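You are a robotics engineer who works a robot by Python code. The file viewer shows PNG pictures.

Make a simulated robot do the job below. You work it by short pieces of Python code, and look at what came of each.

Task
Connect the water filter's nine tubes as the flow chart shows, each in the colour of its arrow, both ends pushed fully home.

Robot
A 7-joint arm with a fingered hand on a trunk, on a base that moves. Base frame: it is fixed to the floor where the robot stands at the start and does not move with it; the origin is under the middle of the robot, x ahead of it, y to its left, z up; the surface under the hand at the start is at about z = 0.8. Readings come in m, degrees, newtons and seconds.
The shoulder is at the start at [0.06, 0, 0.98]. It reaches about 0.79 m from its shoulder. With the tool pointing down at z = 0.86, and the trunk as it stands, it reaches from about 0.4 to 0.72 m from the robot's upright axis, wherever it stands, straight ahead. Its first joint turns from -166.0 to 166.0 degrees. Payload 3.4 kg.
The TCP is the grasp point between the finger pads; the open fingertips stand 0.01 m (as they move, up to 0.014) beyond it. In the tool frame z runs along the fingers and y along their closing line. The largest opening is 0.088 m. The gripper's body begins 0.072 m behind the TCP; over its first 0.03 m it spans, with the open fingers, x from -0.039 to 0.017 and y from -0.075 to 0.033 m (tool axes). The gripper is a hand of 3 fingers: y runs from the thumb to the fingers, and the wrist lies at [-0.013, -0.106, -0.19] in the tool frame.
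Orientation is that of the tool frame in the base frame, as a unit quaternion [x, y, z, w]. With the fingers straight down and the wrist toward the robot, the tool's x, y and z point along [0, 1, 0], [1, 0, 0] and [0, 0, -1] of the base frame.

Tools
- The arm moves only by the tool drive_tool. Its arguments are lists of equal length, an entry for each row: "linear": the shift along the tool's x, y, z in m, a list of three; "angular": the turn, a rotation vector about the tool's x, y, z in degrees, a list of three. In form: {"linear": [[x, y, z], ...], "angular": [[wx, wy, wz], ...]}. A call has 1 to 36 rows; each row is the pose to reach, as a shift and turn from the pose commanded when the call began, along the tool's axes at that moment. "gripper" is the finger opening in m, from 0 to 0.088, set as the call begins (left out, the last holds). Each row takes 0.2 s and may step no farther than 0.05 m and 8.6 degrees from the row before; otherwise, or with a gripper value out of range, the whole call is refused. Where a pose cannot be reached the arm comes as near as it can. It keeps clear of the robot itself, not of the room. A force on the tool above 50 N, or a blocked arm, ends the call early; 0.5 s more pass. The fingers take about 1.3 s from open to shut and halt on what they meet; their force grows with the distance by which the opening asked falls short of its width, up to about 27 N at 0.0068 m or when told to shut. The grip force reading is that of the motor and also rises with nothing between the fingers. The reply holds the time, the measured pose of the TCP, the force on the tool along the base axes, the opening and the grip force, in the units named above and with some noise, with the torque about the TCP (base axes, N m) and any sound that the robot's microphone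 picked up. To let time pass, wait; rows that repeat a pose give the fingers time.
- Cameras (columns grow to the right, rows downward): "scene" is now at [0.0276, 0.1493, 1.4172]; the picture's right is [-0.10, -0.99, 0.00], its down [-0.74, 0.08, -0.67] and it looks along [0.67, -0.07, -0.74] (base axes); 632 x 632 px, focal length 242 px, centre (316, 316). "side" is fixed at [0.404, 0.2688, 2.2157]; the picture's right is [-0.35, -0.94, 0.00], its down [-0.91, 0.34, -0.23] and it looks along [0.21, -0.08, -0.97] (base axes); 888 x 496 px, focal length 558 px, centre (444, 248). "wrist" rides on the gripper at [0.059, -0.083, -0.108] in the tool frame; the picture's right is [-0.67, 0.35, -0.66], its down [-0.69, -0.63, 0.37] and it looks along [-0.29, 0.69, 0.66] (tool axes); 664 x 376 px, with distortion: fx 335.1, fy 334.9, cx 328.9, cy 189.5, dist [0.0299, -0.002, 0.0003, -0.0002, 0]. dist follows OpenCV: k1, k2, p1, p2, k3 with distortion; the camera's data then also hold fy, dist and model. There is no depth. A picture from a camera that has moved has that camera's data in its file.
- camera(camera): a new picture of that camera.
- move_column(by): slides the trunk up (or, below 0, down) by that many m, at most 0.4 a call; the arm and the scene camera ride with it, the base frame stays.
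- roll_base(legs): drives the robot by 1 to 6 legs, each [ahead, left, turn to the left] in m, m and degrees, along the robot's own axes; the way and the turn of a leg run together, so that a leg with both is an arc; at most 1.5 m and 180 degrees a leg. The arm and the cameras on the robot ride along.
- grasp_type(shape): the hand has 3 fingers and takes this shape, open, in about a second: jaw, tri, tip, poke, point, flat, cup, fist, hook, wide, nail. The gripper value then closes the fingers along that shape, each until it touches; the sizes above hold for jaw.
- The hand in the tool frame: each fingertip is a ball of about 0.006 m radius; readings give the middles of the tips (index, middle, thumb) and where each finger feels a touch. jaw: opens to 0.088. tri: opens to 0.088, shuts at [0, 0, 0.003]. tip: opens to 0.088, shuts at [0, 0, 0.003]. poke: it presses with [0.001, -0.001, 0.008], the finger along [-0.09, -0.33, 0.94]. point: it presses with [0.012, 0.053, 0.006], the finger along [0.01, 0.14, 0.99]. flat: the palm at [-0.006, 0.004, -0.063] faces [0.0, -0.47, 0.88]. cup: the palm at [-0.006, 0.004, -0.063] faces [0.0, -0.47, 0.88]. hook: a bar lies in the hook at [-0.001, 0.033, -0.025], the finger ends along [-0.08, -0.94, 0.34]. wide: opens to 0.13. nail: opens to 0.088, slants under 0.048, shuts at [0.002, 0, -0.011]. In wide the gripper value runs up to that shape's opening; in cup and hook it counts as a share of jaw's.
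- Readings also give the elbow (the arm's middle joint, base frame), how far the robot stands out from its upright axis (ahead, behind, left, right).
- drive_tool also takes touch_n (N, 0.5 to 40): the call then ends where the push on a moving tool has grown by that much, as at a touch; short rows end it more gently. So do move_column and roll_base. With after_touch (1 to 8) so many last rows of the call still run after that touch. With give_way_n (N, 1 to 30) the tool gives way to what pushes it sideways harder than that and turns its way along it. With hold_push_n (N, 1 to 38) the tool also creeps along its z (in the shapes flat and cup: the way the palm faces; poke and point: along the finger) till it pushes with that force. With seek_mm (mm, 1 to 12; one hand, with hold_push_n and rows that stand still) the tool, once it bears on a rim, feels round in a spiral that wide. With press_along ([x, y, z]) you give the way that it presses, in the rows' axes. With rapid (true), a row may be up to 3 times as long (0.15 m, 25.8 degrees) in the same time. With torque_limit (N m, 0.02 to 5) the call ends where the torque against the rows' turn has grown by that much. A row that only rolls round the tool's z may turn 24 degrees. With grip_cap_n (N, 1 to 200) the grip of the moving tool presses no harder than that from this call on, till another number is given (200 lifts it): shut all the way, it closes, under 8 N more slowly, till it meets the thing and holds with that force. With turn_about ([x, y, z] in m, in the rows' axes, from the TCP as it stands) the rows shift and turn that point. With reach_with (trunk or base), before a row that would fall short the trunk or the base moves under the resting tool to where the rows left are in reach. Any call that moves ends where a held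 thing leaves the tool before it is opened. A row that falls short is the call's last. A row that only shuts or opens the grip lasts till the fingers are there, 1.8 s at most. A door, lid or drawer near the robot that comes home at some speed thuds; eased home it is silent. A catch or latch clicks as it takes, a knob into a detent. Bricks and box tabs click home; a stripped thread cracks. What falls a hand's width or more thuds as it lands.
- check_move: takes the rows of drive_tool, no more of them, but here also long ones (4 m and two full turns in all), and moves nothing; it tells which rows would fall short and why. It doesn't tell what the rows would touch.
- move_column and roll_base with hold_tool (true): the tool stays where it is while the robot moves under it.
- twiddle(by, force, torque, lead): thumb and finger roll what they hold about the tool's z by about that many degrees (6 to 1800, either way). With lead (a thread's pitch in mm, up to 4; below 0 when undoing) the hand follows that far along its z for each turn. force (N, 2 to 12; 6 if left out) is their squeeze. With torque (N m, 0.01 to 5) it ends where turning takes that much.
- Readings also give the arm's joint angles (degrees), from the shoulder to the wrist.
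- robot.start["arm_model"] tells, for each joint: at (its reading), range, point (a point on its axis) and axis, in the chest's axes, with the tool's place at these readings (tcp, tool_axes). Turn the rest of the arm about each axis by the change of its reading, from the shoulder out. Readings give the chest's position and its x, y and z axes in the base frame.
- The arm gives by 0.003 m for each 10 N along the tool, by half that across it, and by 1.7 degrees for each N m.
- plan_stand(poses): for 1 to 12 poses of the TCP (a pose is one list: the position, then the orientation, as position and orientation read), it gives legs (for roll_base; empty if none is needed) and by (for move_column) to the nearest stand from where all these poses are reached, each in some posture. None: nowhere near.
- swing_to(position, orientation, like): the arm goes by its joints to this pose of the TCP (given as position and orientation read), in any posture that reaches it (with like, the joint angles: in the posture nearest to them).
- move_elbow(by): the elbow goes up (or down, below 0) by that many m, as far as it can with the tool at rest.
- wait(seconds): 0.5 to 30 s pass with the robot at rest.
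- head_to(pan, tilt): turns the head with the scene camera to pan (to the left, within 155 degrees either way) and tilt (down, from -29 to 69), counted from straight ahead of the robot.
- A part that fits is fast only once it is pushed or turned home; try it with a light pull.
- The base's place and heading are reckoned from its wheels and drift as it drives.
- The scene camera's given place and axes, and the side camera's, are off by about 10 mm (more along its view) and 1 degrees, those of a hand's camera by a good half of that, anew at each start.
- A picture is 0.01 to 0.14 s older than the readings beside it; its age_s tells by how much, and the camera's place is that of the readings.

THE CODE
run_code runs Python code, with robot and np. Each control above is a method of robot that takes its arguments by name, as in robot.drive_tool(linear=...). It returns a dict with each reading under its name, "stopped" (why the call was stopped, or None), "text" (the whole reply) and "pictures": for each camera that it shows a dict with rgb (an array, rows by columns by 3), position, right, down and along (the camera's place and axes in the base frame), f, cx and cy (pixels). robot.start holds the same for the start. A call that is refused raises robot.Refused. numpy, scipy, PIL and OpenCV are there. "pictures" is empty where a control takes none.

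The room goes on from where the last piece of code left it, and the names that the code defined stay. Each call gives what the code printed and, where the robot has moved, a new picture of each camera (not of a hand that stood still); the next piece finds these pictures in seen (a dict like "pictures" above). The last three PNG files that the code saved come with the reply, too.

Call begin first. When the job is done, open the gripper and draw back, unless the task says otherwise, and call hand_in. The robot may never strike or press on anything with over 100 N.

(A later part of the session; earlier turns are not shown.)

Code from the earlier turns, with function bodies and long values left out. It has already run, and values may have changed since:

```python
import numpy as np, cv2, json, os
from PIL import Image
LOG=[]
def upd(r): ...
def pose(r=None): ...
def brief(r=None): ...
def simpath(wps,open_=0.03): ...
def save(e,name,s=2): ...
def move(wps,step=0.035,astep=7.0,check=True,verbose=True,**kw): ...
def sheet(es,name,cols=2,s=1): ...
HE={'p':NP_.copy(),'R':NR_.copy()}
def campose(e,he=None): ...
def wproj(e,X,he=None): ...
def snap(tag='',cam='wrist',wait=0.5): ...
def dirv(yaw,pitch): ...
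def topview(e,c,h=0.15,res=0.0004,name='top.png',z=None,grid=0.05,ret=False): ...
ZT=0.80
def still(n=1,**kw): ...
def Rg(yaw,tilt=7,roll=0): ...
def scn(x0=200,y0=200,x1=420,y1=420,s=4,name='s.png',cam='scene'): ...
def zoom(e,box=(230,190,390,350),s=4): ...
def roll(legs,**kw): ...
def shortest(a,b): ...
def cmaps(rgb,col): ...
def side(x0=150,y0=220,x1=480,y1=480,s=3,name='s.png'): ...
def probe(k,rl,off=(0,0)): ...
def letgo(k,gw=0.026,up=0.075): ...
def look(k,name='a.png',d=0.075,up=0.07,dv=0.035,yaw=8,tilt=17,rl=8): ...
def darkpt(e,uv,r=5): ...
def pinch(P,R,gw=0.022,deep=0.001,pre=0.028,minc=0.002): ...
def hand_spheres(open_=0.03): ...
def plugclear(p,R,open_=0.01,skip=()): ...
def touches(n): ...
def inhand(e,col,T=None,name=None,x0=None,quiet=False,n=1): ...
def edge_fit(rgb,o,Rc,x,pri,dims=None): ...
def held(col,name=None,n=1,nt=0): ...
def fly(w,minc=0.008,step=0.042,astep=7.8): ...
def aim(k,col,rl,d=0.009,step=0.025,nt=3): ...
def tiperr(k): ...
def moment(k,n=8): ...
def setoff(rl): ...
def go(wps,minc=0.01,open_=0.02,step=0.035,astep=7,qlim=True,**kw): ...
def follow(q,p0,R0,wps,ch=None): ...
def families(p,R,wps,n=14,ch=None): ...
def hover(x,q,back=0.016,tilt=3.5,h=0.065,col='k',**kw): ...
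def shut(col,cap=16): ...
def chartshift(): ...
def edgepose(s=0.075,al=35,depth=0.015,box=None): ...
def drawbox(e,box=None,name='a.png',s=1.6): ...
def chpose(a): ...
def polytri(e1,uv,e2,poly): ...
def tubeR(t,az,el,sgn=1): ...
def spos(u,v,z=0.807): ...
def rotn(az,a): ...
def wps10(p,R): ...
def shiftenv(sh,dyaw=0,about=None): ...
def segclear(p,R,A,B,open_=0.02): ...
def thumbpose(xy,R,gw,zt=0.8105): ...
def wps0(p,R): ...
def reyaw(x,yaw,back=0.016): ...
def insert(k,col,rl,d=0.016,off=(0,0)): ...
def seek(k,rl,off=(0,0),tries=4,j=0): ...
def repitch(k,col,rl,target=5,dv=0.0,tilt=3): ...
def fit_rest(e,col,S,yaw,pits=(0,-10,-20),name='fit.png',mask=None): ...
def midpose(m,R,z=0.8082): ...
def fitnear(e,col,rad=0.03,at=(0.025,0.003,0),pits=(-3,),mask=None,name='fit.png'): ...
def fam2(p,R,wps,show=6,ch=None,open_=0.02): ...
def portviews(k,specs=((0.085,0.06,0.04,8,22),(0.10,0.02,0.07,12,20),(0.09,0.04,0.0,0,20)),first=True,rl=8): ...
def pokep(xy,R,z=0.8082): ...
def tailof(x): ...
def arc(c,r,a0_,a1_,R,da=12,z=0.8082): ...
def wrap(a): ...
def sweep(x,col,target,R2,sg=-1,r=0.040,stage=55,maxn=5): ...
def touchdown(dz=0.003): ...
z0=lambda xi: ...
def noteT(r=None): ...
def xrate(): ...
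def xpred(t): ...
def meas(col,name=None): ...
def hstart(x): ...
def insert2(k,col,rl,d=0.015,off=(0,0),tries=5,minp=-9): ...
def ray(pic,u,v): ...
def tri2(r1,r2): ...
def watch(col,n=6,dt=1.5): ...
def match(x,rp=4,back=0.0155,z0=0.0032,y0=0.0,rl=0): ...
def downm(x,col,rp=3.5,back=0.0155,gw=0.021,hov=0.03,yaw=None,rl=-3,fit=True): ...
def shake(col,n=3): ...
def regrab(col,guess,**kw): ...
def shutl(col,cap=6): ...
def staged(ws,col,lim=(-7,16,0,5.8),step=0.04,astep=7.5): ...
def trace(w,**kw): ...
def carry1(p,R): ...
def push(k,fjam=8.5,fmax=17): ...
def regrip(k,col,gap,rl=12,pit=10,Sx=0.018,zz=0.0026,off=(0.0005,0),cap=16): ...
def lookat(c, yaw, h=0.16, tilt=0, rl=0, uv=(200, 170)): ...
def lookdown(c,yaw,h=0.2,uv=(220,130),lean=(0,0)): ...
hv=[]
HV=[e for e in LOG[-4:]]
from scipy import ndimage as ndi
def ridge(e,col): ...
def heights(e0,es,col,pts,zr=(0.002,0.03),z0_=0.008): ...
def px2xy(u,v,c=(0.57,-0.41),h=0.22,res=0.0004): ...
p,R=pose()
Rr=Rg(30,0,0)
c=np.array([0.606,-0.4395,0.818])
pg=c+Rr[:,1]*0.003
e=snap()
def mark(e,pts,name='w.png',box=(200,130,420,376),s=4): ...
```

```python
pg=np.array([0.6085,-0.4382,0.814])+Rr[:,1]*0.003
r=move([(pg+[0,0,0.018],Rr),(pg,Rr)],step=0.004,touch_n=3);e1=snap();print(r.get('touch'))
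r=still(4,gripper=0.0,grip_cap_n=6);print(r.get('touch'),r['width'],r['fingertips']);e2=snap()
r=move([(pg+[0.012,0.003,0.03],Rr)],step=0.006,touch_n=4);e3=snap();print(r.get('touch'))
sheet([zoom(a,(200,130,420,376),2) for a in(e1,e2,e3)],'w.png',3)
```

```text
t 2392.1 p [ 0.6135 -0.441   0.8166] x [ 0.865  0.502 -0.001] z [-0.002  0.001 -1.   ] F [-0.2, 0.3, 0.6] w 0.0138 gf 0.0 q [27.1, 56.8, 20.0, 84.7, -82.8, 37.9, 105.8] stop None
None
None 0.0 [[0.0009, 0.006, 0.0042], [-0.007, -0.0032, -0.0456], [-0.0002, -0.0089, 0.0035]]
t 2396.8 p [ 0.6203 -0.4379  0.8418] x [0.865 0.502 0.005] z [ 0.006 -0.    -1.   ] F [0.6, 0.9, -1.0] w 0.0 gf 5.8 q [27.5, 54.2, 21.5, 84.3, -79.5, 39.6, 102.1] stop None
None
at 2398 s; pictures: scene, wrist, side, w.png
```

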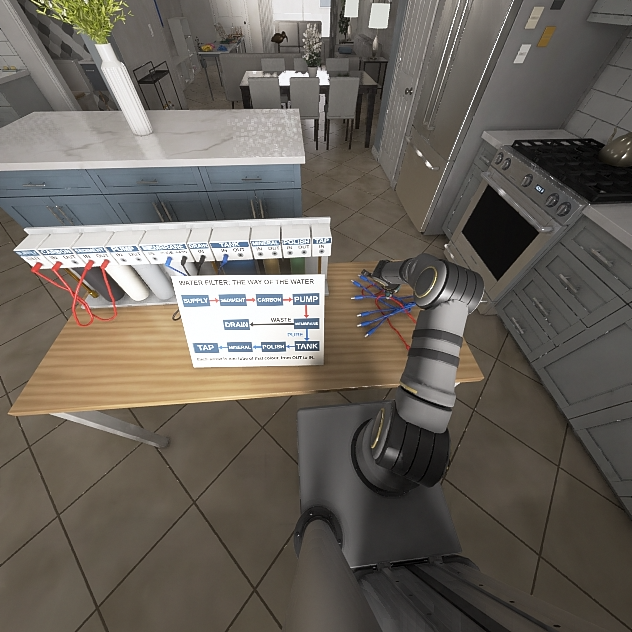

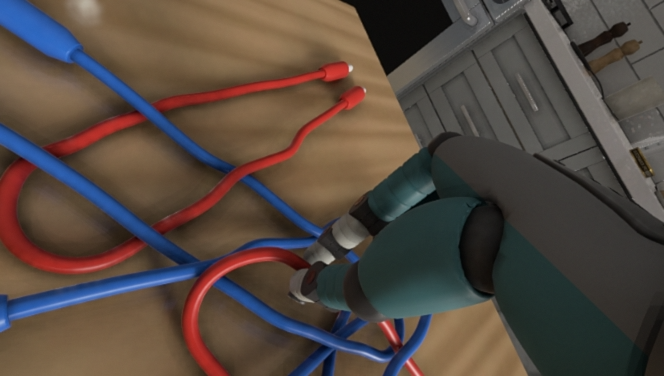

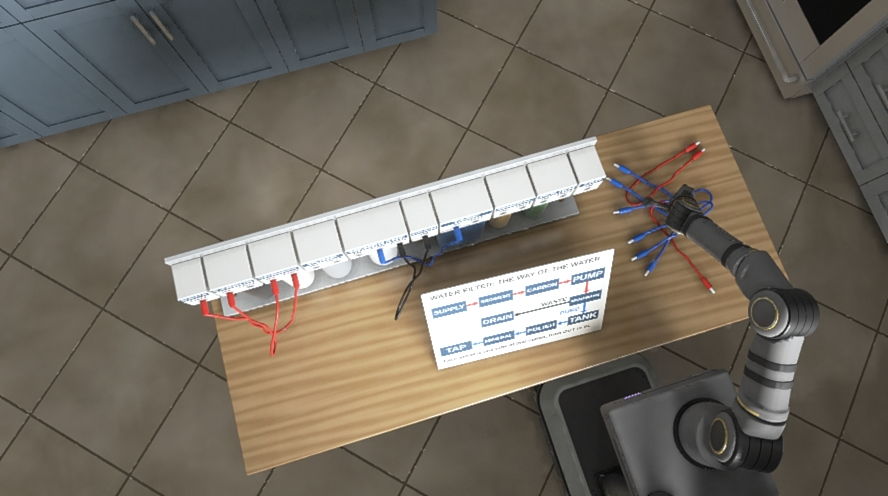

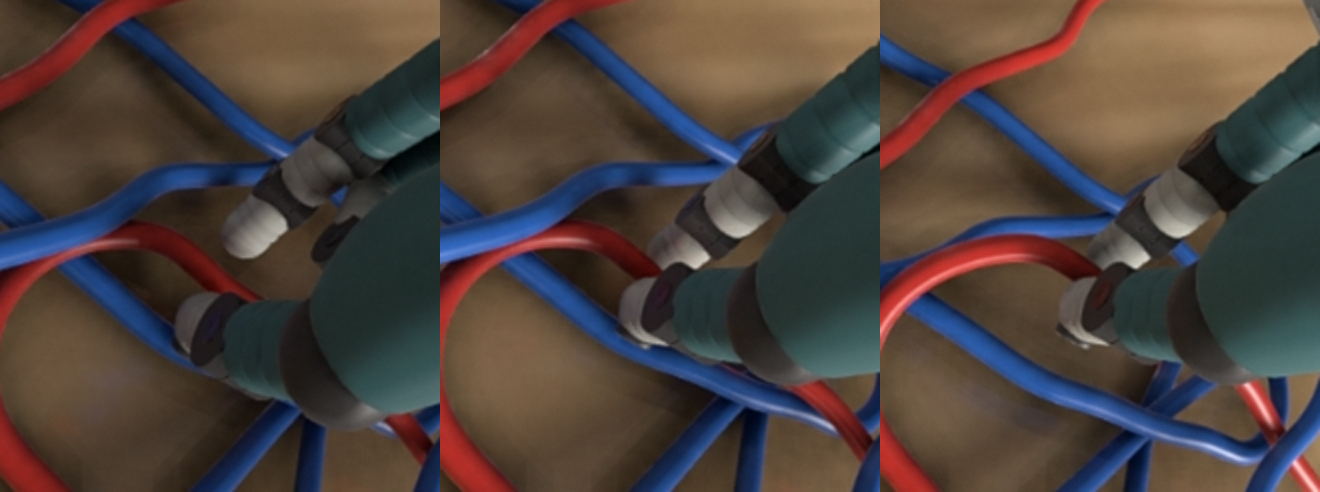

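```python
Image.fromarray(zoom(LOG[-1],(260,220,360,320),7)).save('a.png')
r=move([((0.66,-0.425,0.87),Rr),((0.69,-0.415,0.91),Rg(30,8,0))],step=0.008,touch_n=4);e1=snap()
ed=side(570,110,790,330,4,'d.png');scn(330,240,470,380,6,'s.png')
```

```text
t 2402.9 p [ 0.6919 -0.4153  0.9112] x [0.858 0.495 0.134] z [ 0.117  0.064 -0.991] F [-0.6, -0.9, -0.5] w 0.0 gf 6.4 q [26.7, 57.0, 29.6, 67.6, -70.5, 45.3, 90.7] stop None
at 2404 s; pictures: scene, wrist, side, a.png, d.png, s.png
```

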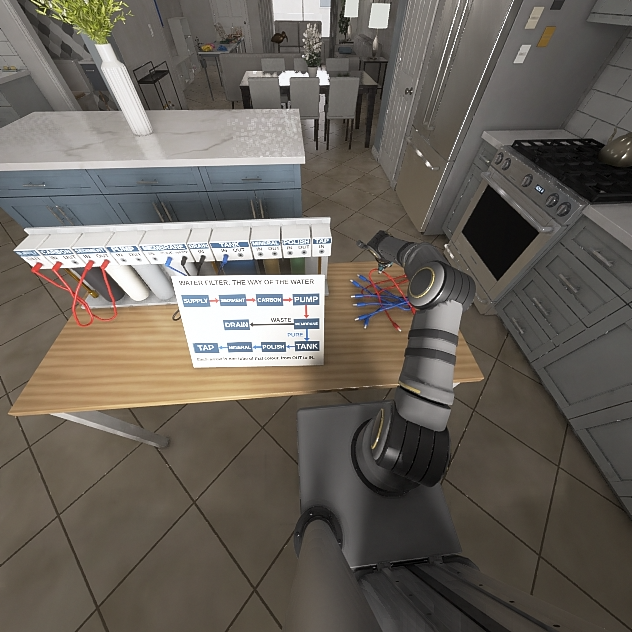

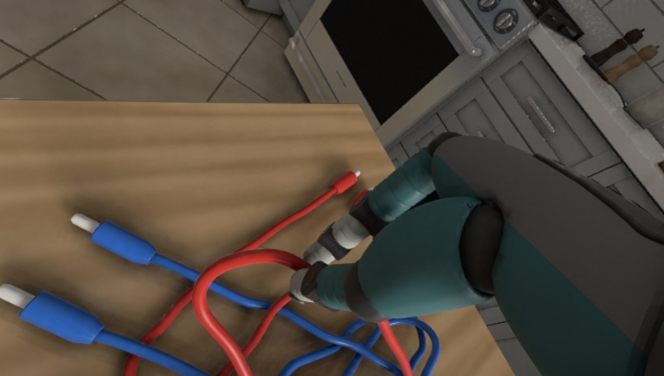

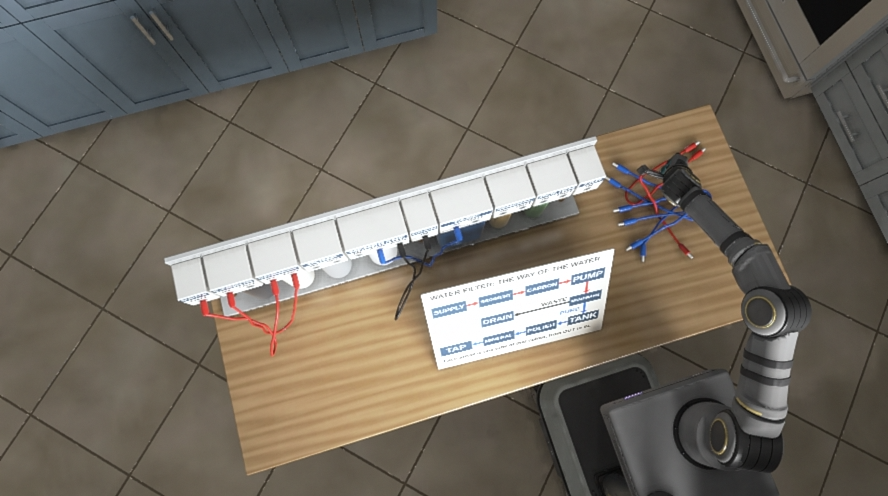

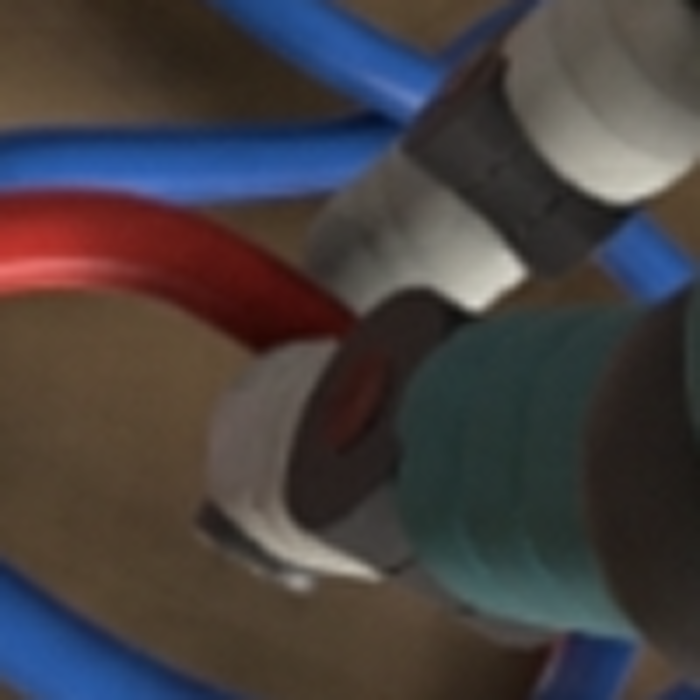

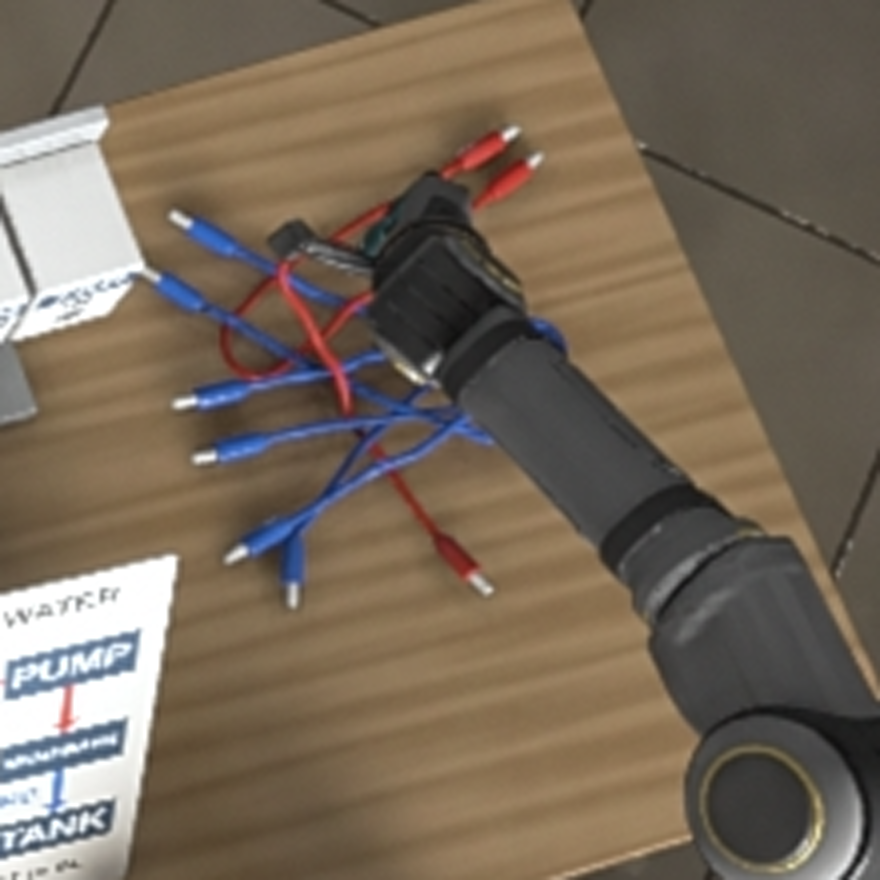

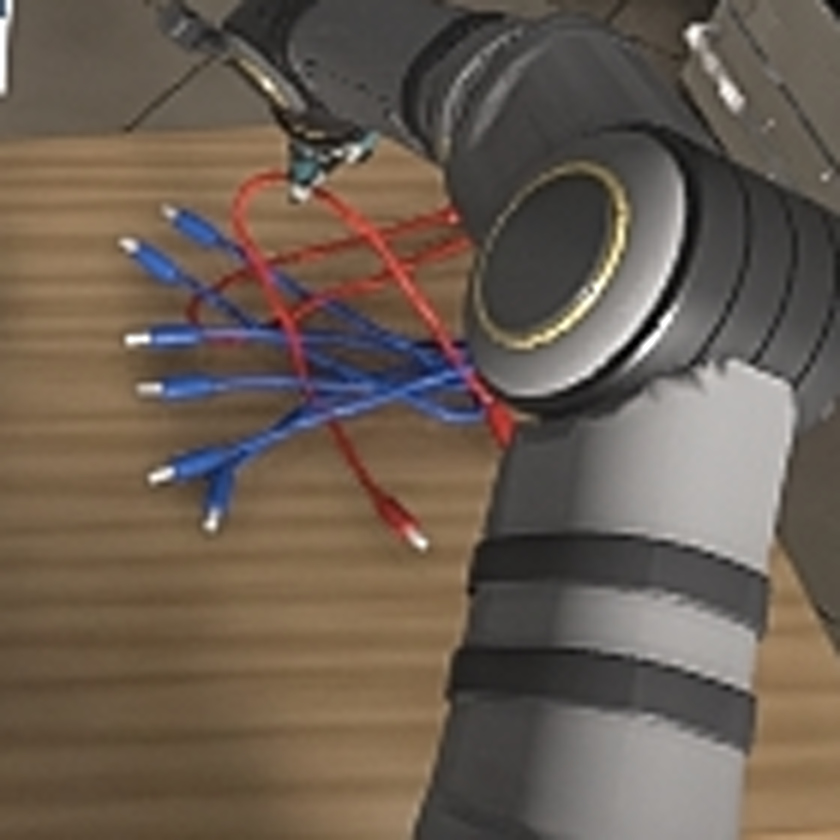

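```python
ds=[]
def sd(box=(570,110,790,330),s=3):
    pic=robot.camera(camera='side')['pictures']['side'];return cv2.resize(pic['rgb'][box[1]:box[3],box[0]:box[2]],None,fx=s,fy=s,interpolation=cv2.INTER_CUBIC)
def sc(box=(320,200,485,365),s=4):
    pic=robot.camera(camera='scene')['pictures']['scene'];return cv2.resize(pic['rgb'][box[1]:box[3],box[0]:box[2]],None,fx=s,fy=s,interpolation=cv2.INTER_CUBIC)
for t in ((0.68,-0.41,0.97),(0.665,-0.41,1.03)):
    r=move([(t,Rg(30,8,0))],step=0.008,touch_n=4);upd(robot.wait(seconds=0.5));ds+=[sd(),sc()]
sheet(ds,'a.png',2)
```

```text
t 2407.3 p [ 0.6819 -0.4113  0.9702] x [0.859 0.493 0.138] z [ 0.116  0.074 -0.99 ] F [-0.3, 0.9, -0.2] w 0.0 gf 5.8 q [29.3, 48.5, 32.5, 71.5, -65.0, 48.7, 86.0] stop None
t 2413.1 p [ 0.6624 -0.4077  1.029 ] x [0.858 0.492 0.147] z [ 0.127  0.073 -0.989] F [0.6, 0.3, -0.8] w 0.0 gf 5.8 q [33.7, 40.3, 37.2, 75.3, -61.0, 52.3, 82.2] stop None
at 2414 s; pictures: scene, wrist, side, a.png
```

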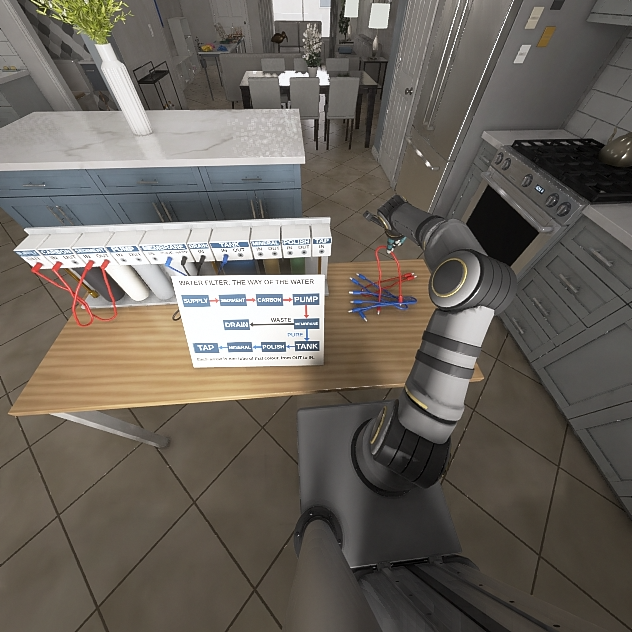

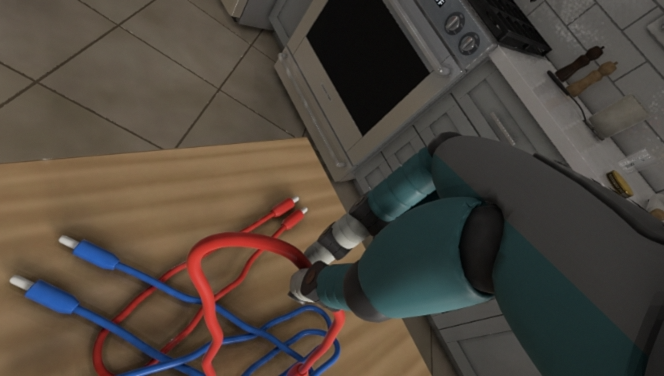

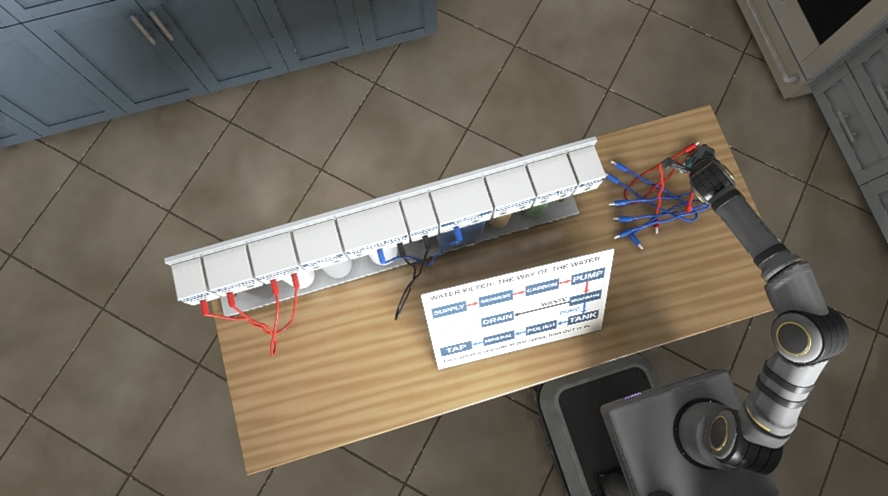

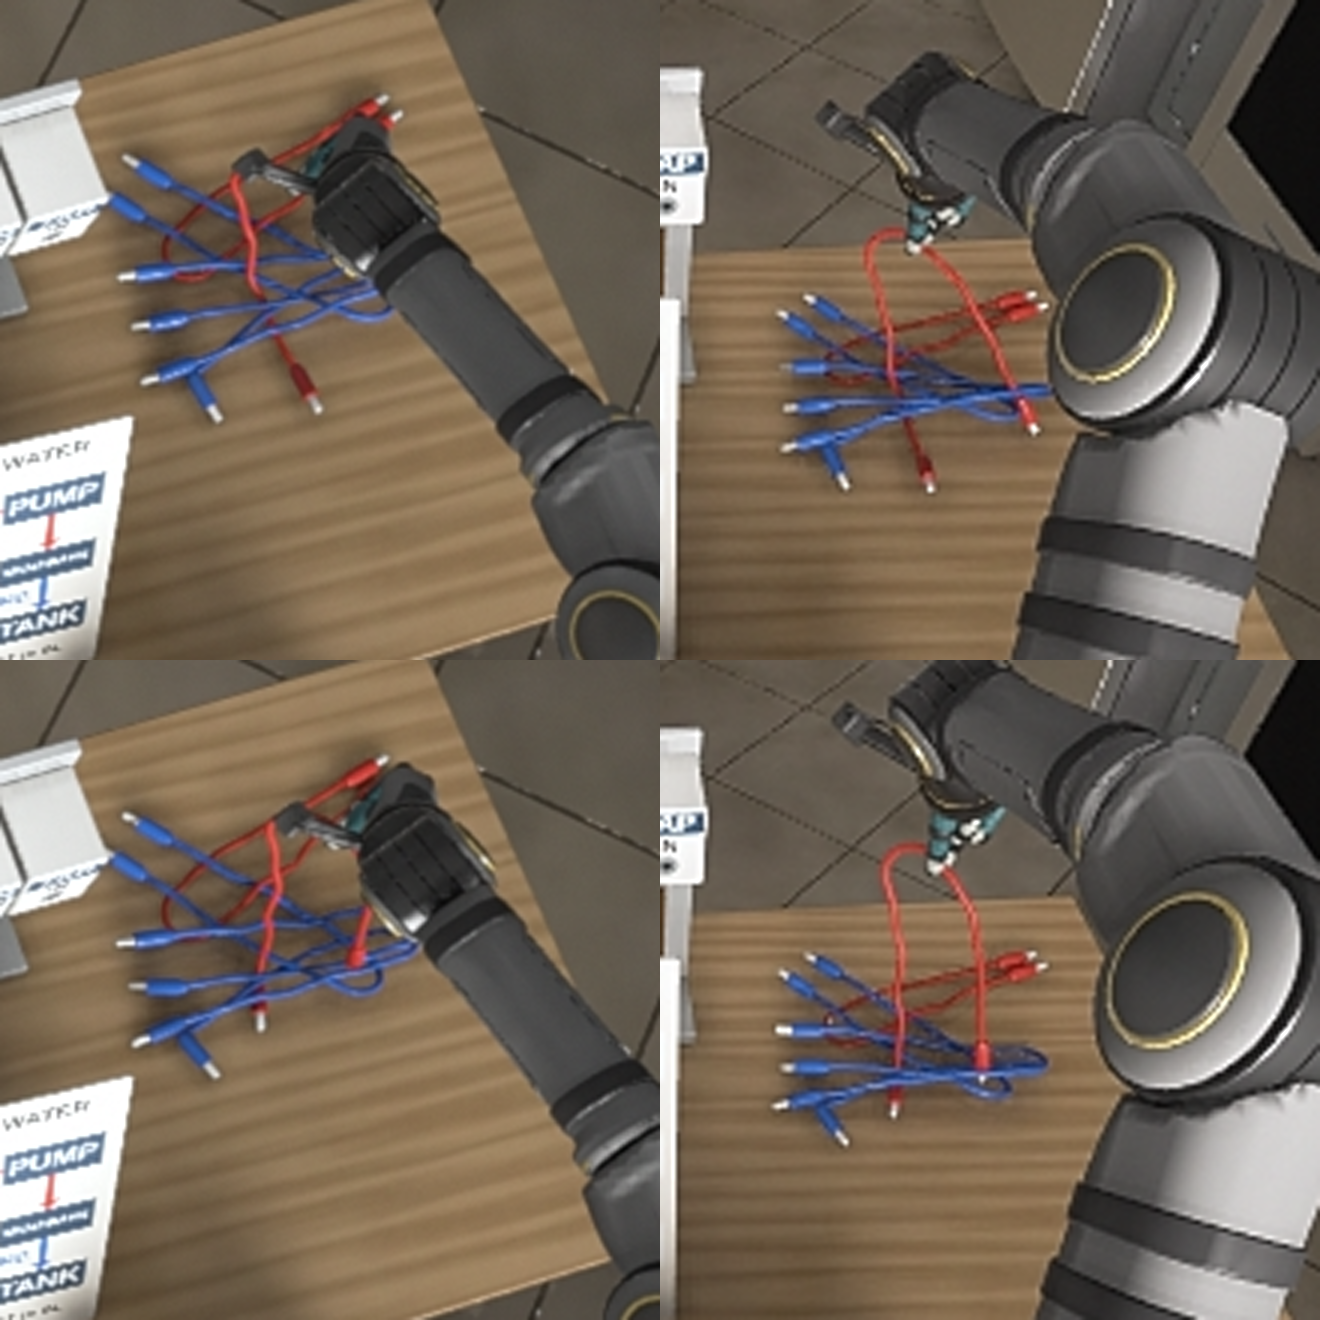

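```python
ds=[]
r=move([((0.655,-0.40,1.10),Rg(30,10,0)),((0.62,-0.40,1.17),Rg(30,10,0))],step=0.008,touch_n=4);upd(robot.wait(seconds=0.5));ds+=[sd(),sc()]
sheet(ds,'a.png',2);Image.fromarray(zoom(snap(),(260,220,360,320),7)).save('w.png')
```

```text
t 2420.5 p [ 0.6203 -0.4013  1.17  ] x [0.854 0.491 0.173] z [ 0.15   0.086 -0.985] F [-0.4, 0.2, 0.3] w 0.0 gf 6.1 q [41.7, 25.7, 45.4, 71.5, -47.2, 64.2, 68.4] stop None
at 2422 s; pictures: scene, wrist, side, a.png, w.png
```

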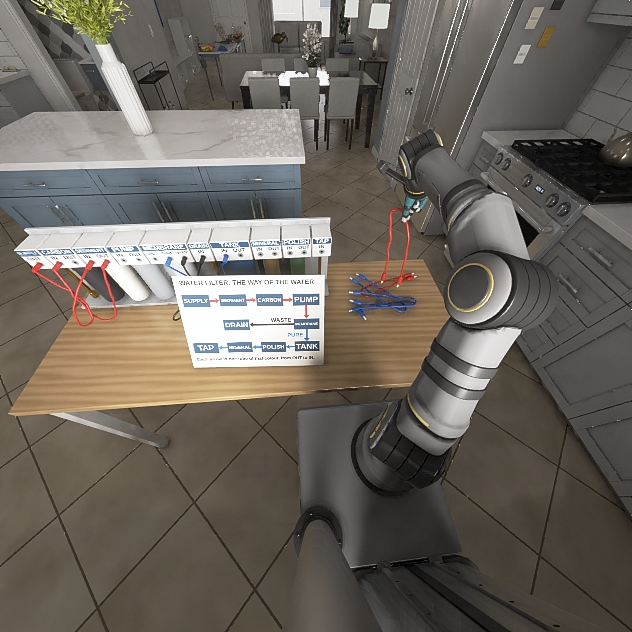

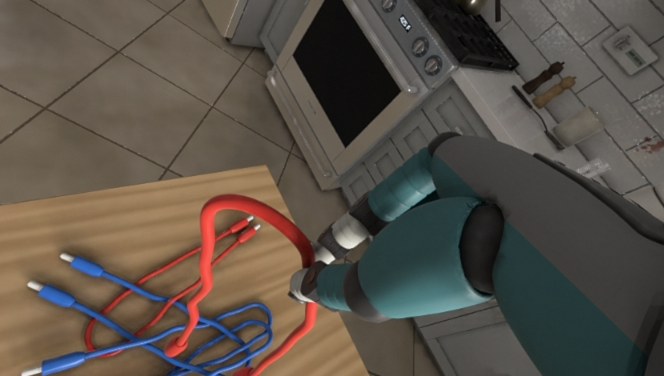

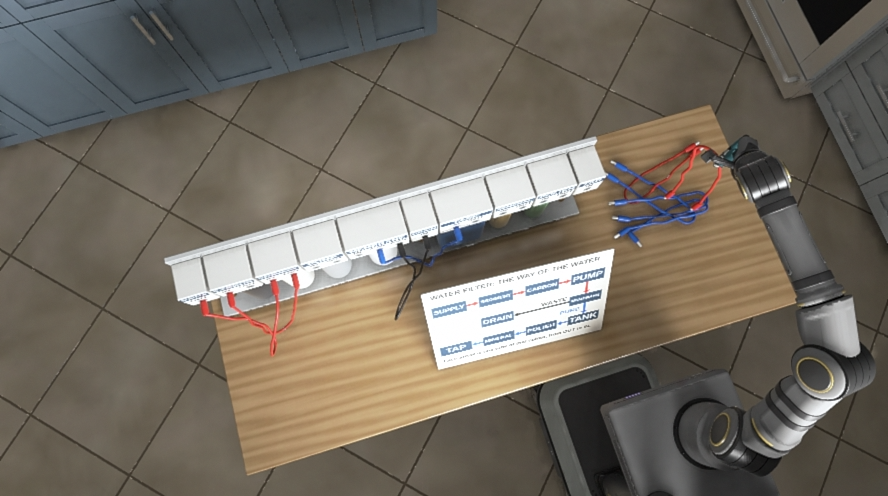

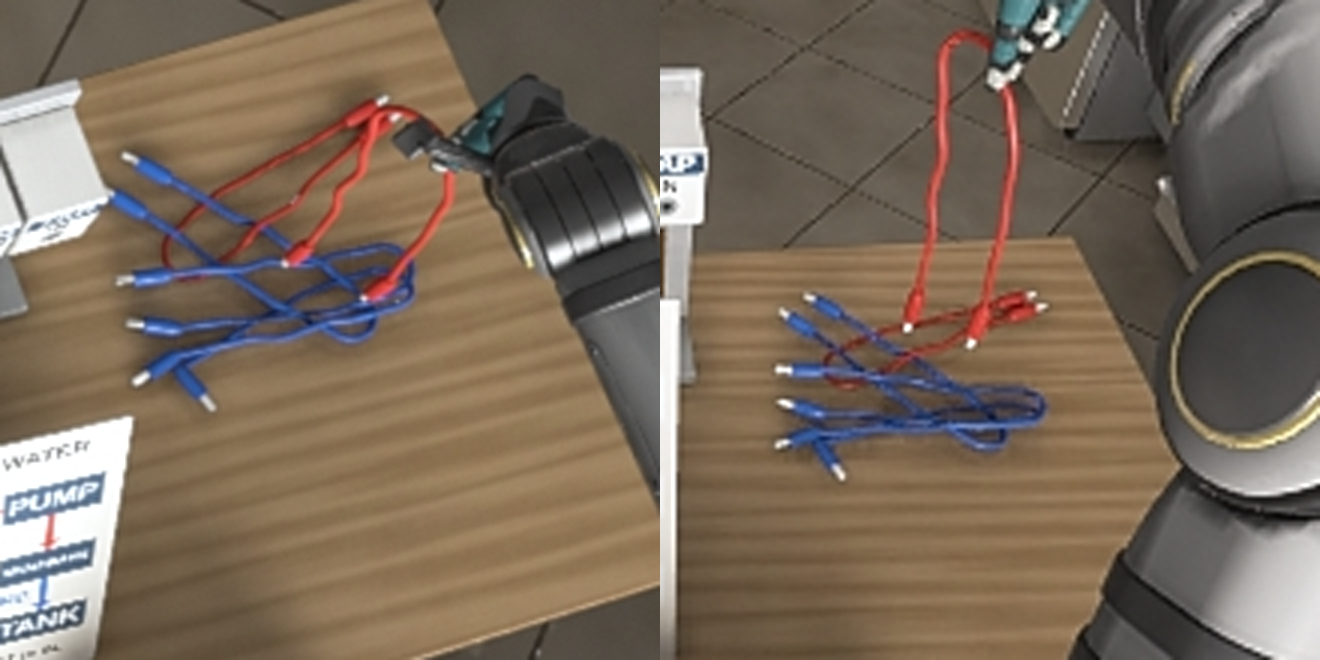

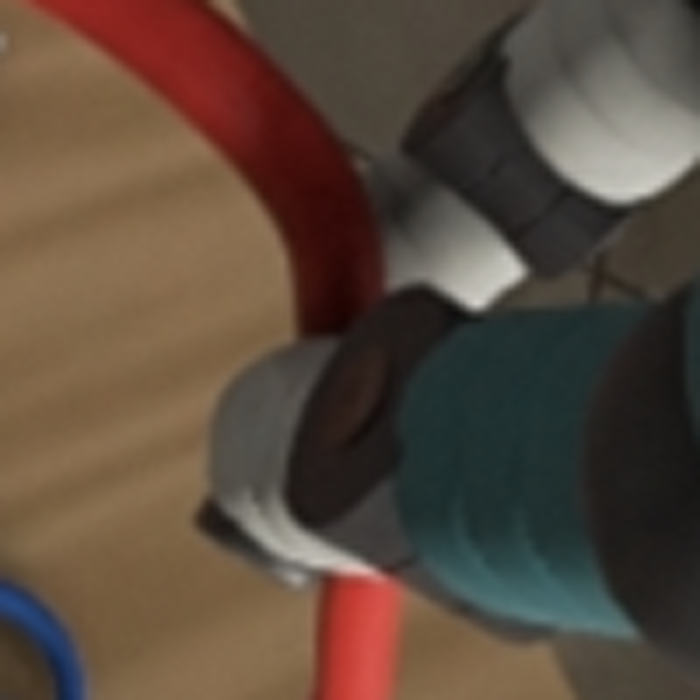

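```python
go([((0.54,-0.38,1.24),Rg(30,12,0)),((0.44,-0.32,1.29),Rg(30,15,0))],qlim=False,step=0.012);brief()
upd(robot.wait(seconds=1.5));a=sc((250,130,470,350),3)
roll([[0.012,0.76,0]]);brief();b=sc((250,130,470,350),3);sheet([a,b],'a.png',2)
```

```text
t 2427.2 p [ 0.4392 -0.3213  1.2882] x [0.834 0.489 0.257] z [ 0.221  0.132 -0.966] F [-0.2, -0.3, -0.2] w 0.0 gf 6.5 q [56.3, -27.0, 32.0, 95.4, 4.3, 69.4, 39.4] stop None
roll stop: None None
chest [0.0888 0.5192 1.0991] hdg -2.34
t 2434.6 p [0.4847 0.4302 1.2887] x [0.83  0.494 0.257] z [ 0.221  0.133 -0.966] F [1.0, 0.0, -0.4] w 0.0 gf 6.1 q [56.3, -27.0, 31.9, 95.4, 4.3, 69.3, 39.3] stop None
at 2435 s; pictures: scene, wrist, side, a.png
```

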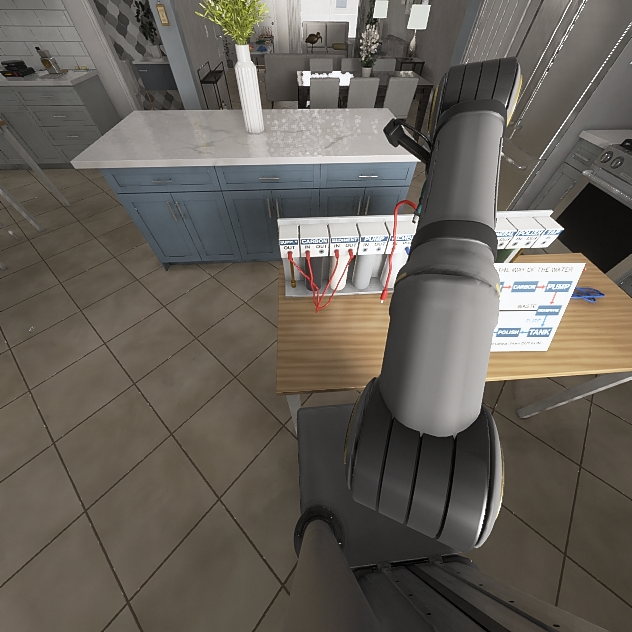

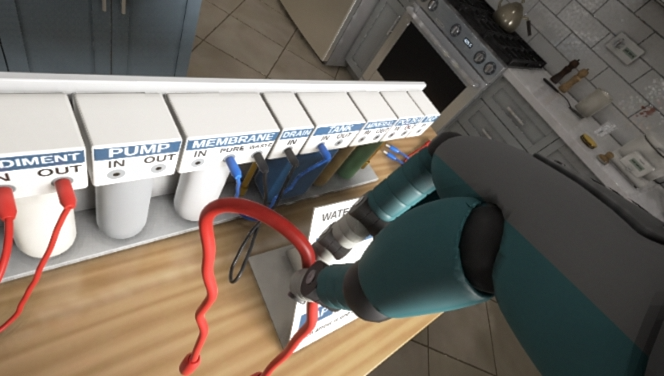

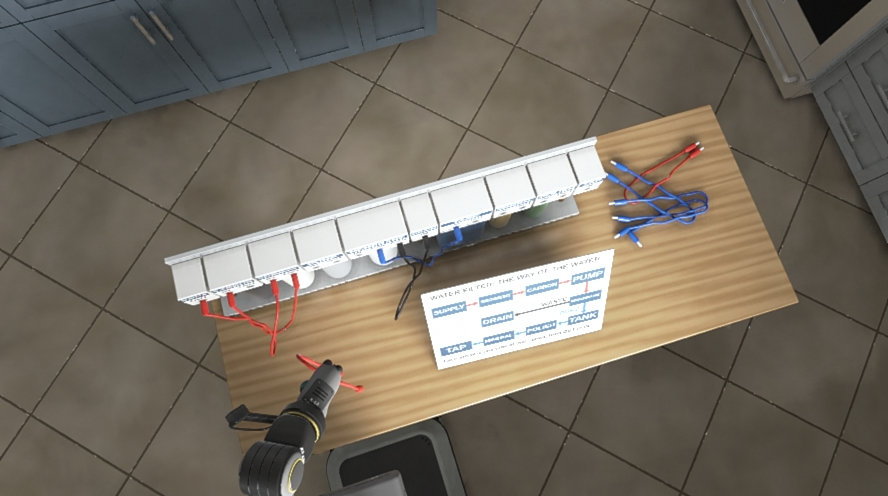

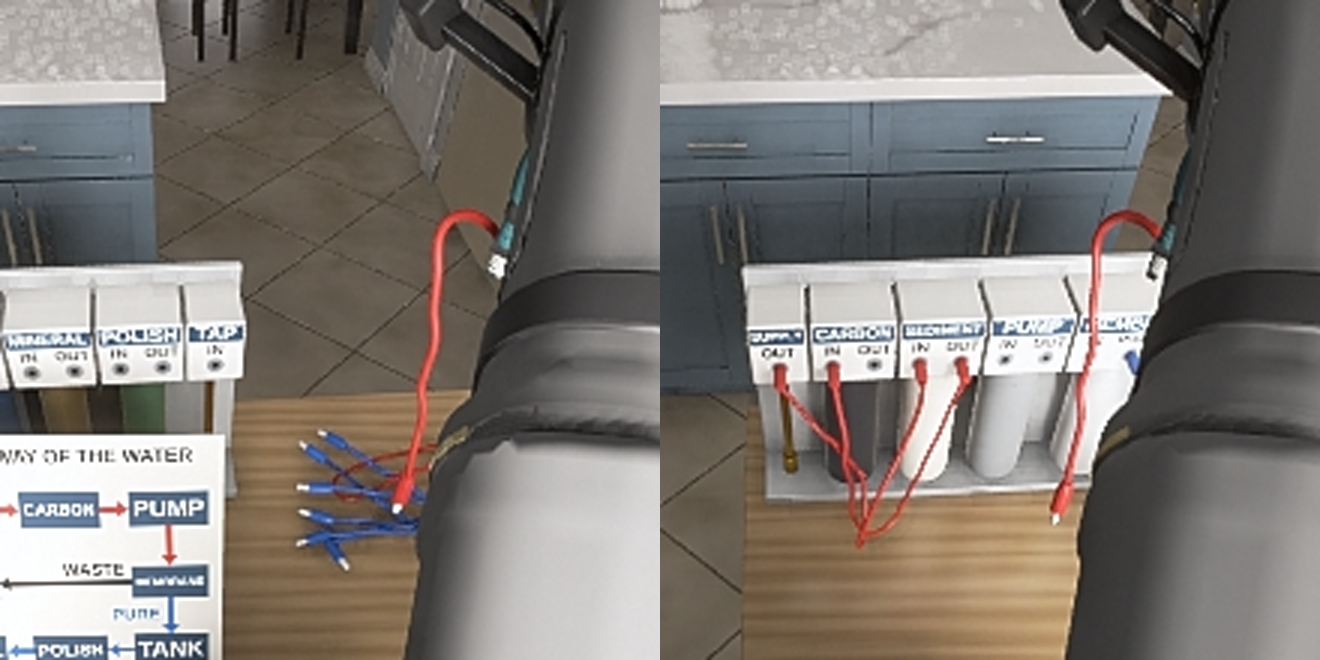

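```python
P0=np.array([0.455,0.575,0.805]);d=dirv(-42,0)
def layarc(P0,d,ths,yaws,L=0.255,z0_=0.0):
    return [(P0+L*np.sin(np.radians(t))*d+np.array([0,0,L*np.cos(np.radians(t))+z0_]),Rg(y,0,0)) for t,y in zip(ths,yaws)]
w0=[((0.475,0.52,1.20),Rg(40,8,0)),((0.47,0.56,1.12),Rg(45,0,0))]
w1=layarc(P0,d,(12,25,40,55),(48,55,68,85),0.265)
w2=layarc(P0,d,(70,84),(102,115),0.245)
print(simpath(w0+w1+w2),w2[-1][0]);
r=move(w0,step=0.012);upd(robot.wait(seconds=1));a=sd((170,220,390,440));b=sc((250,200,415,365))
r=move(w1,step=0.01,astep=4);c=sd((170,220,390,440));d_=sc((250,200,415,365));sheet([a,b,c,d_],'a.png',2)
```

```text
({'table': 0.0256, 'unit': 0.0399, 'chart': 0.0417}, 0.0047, array([ 162.,  -62.,  131.,   96.,  105.,   56., -112.]), 2.0) [0.6361 0.412  0.8306]
t 2440.5 p [0.471  0.5601 1.1199] x [ 0.708  0.706 -0.002] z [-0.002 -0.001 -1.   ] F [-0.1, 1.0, -0.5] w 0.0 gf 6.1 q [32.2, -28.6, 45.7, 122.9, -12.1, 56.8, 61.1] stop None
t 2448.6 p [0.6148 0.4331 0.9585] x [0.09  0.996 0.003] z [ 0.003  0.003 -1.   ] F [-0.4, -0.3, -0.3] w 0.0 gf 5.9 q [54.4, 27.5, 49.2, 113.5, -52.9, 15.9, 34.8] stop None
at 2449 s; pictures: scene, wrist, side, a.png
```

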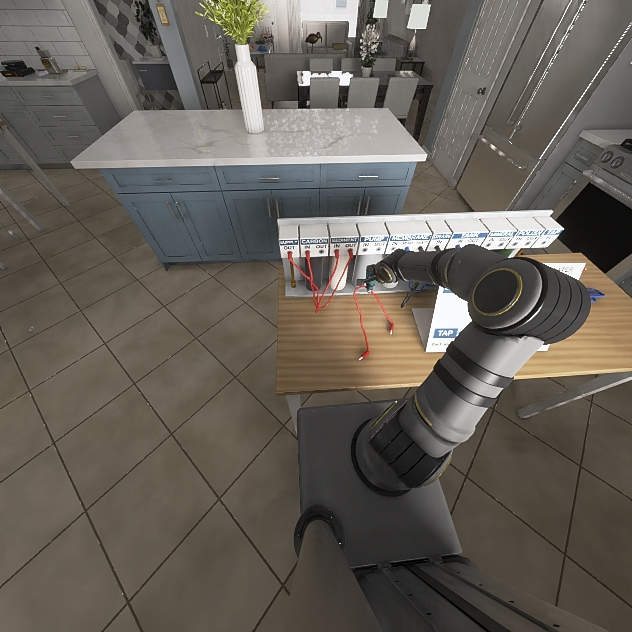

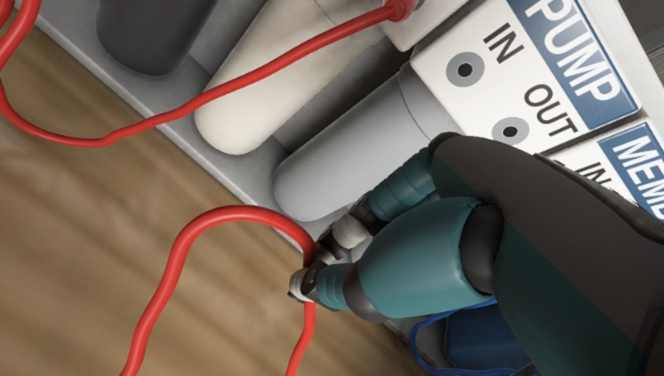

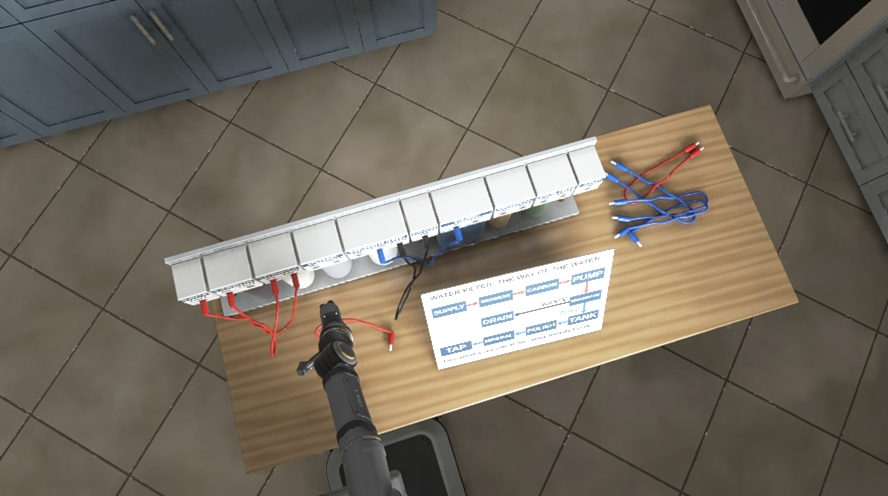

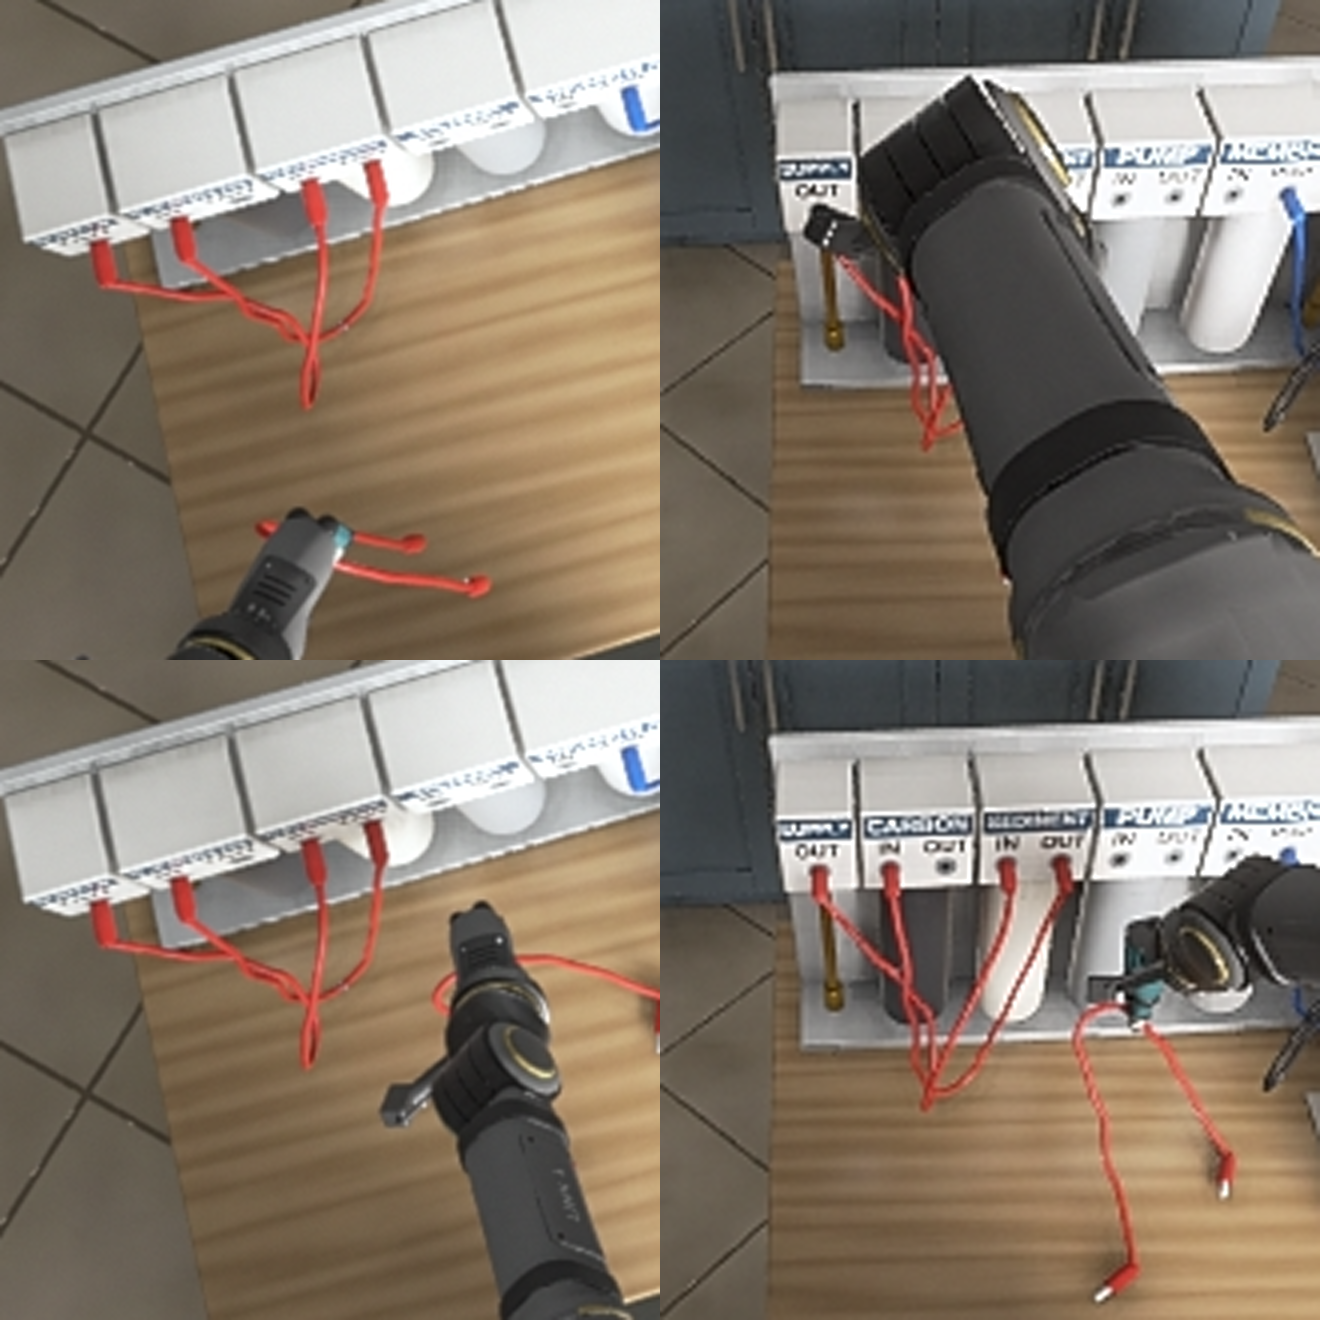

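```python
w0=[((0.585,0.45,1.02),Rg(65,0,10)),((0.54,0.49,1.09),Rg(52,0,22))]
w1=[((0.575,0.46,1.0),Rg(52,0,32)),((0.605,0.435,0.92),Rg(55,0,40))]
w2=[((0.62,0.425,0.86),Rg(58,0,42))]
print(simpath(w0+w1),simpath(w0+w1+w2),plugclear(*w2[0]))
r=move(w0,step=0.012,astep=4);upd(robot.wait(seconds=1));a=sd((200,220,420,440));b=sc((270,220,435,385))
sheet([a,b],'a.png',2)
```

```text
({'table': 0.1022, 'unit': 0.0442, 'chart': 0.1082}, 0.0, array([ 39.,  54.,  46.,  75., -38.,  69.,  42.]), 33.4) ({'table': 0.0417, 'unit': 0.0098, 'chart': 0.0774}, 0.0, array([ 35.,  66.,  43.,  64., -40.,  69.,  36.]), 33.4) {4: 0.0177}
t 2453.5 p [0.54   0.4881 1.0892] x [ 0.612  0.791 -0.002] z [-0.298  0.228 -0.927] F [0.6, 0.8, -0.8] w 0.0 gf 5.8 q [55.2, 8.6, 58.5, 100.9, -18.5, 63.8, 44.2] stop None
at 2455 s; pictures: scene, wrist, side, a.png
```

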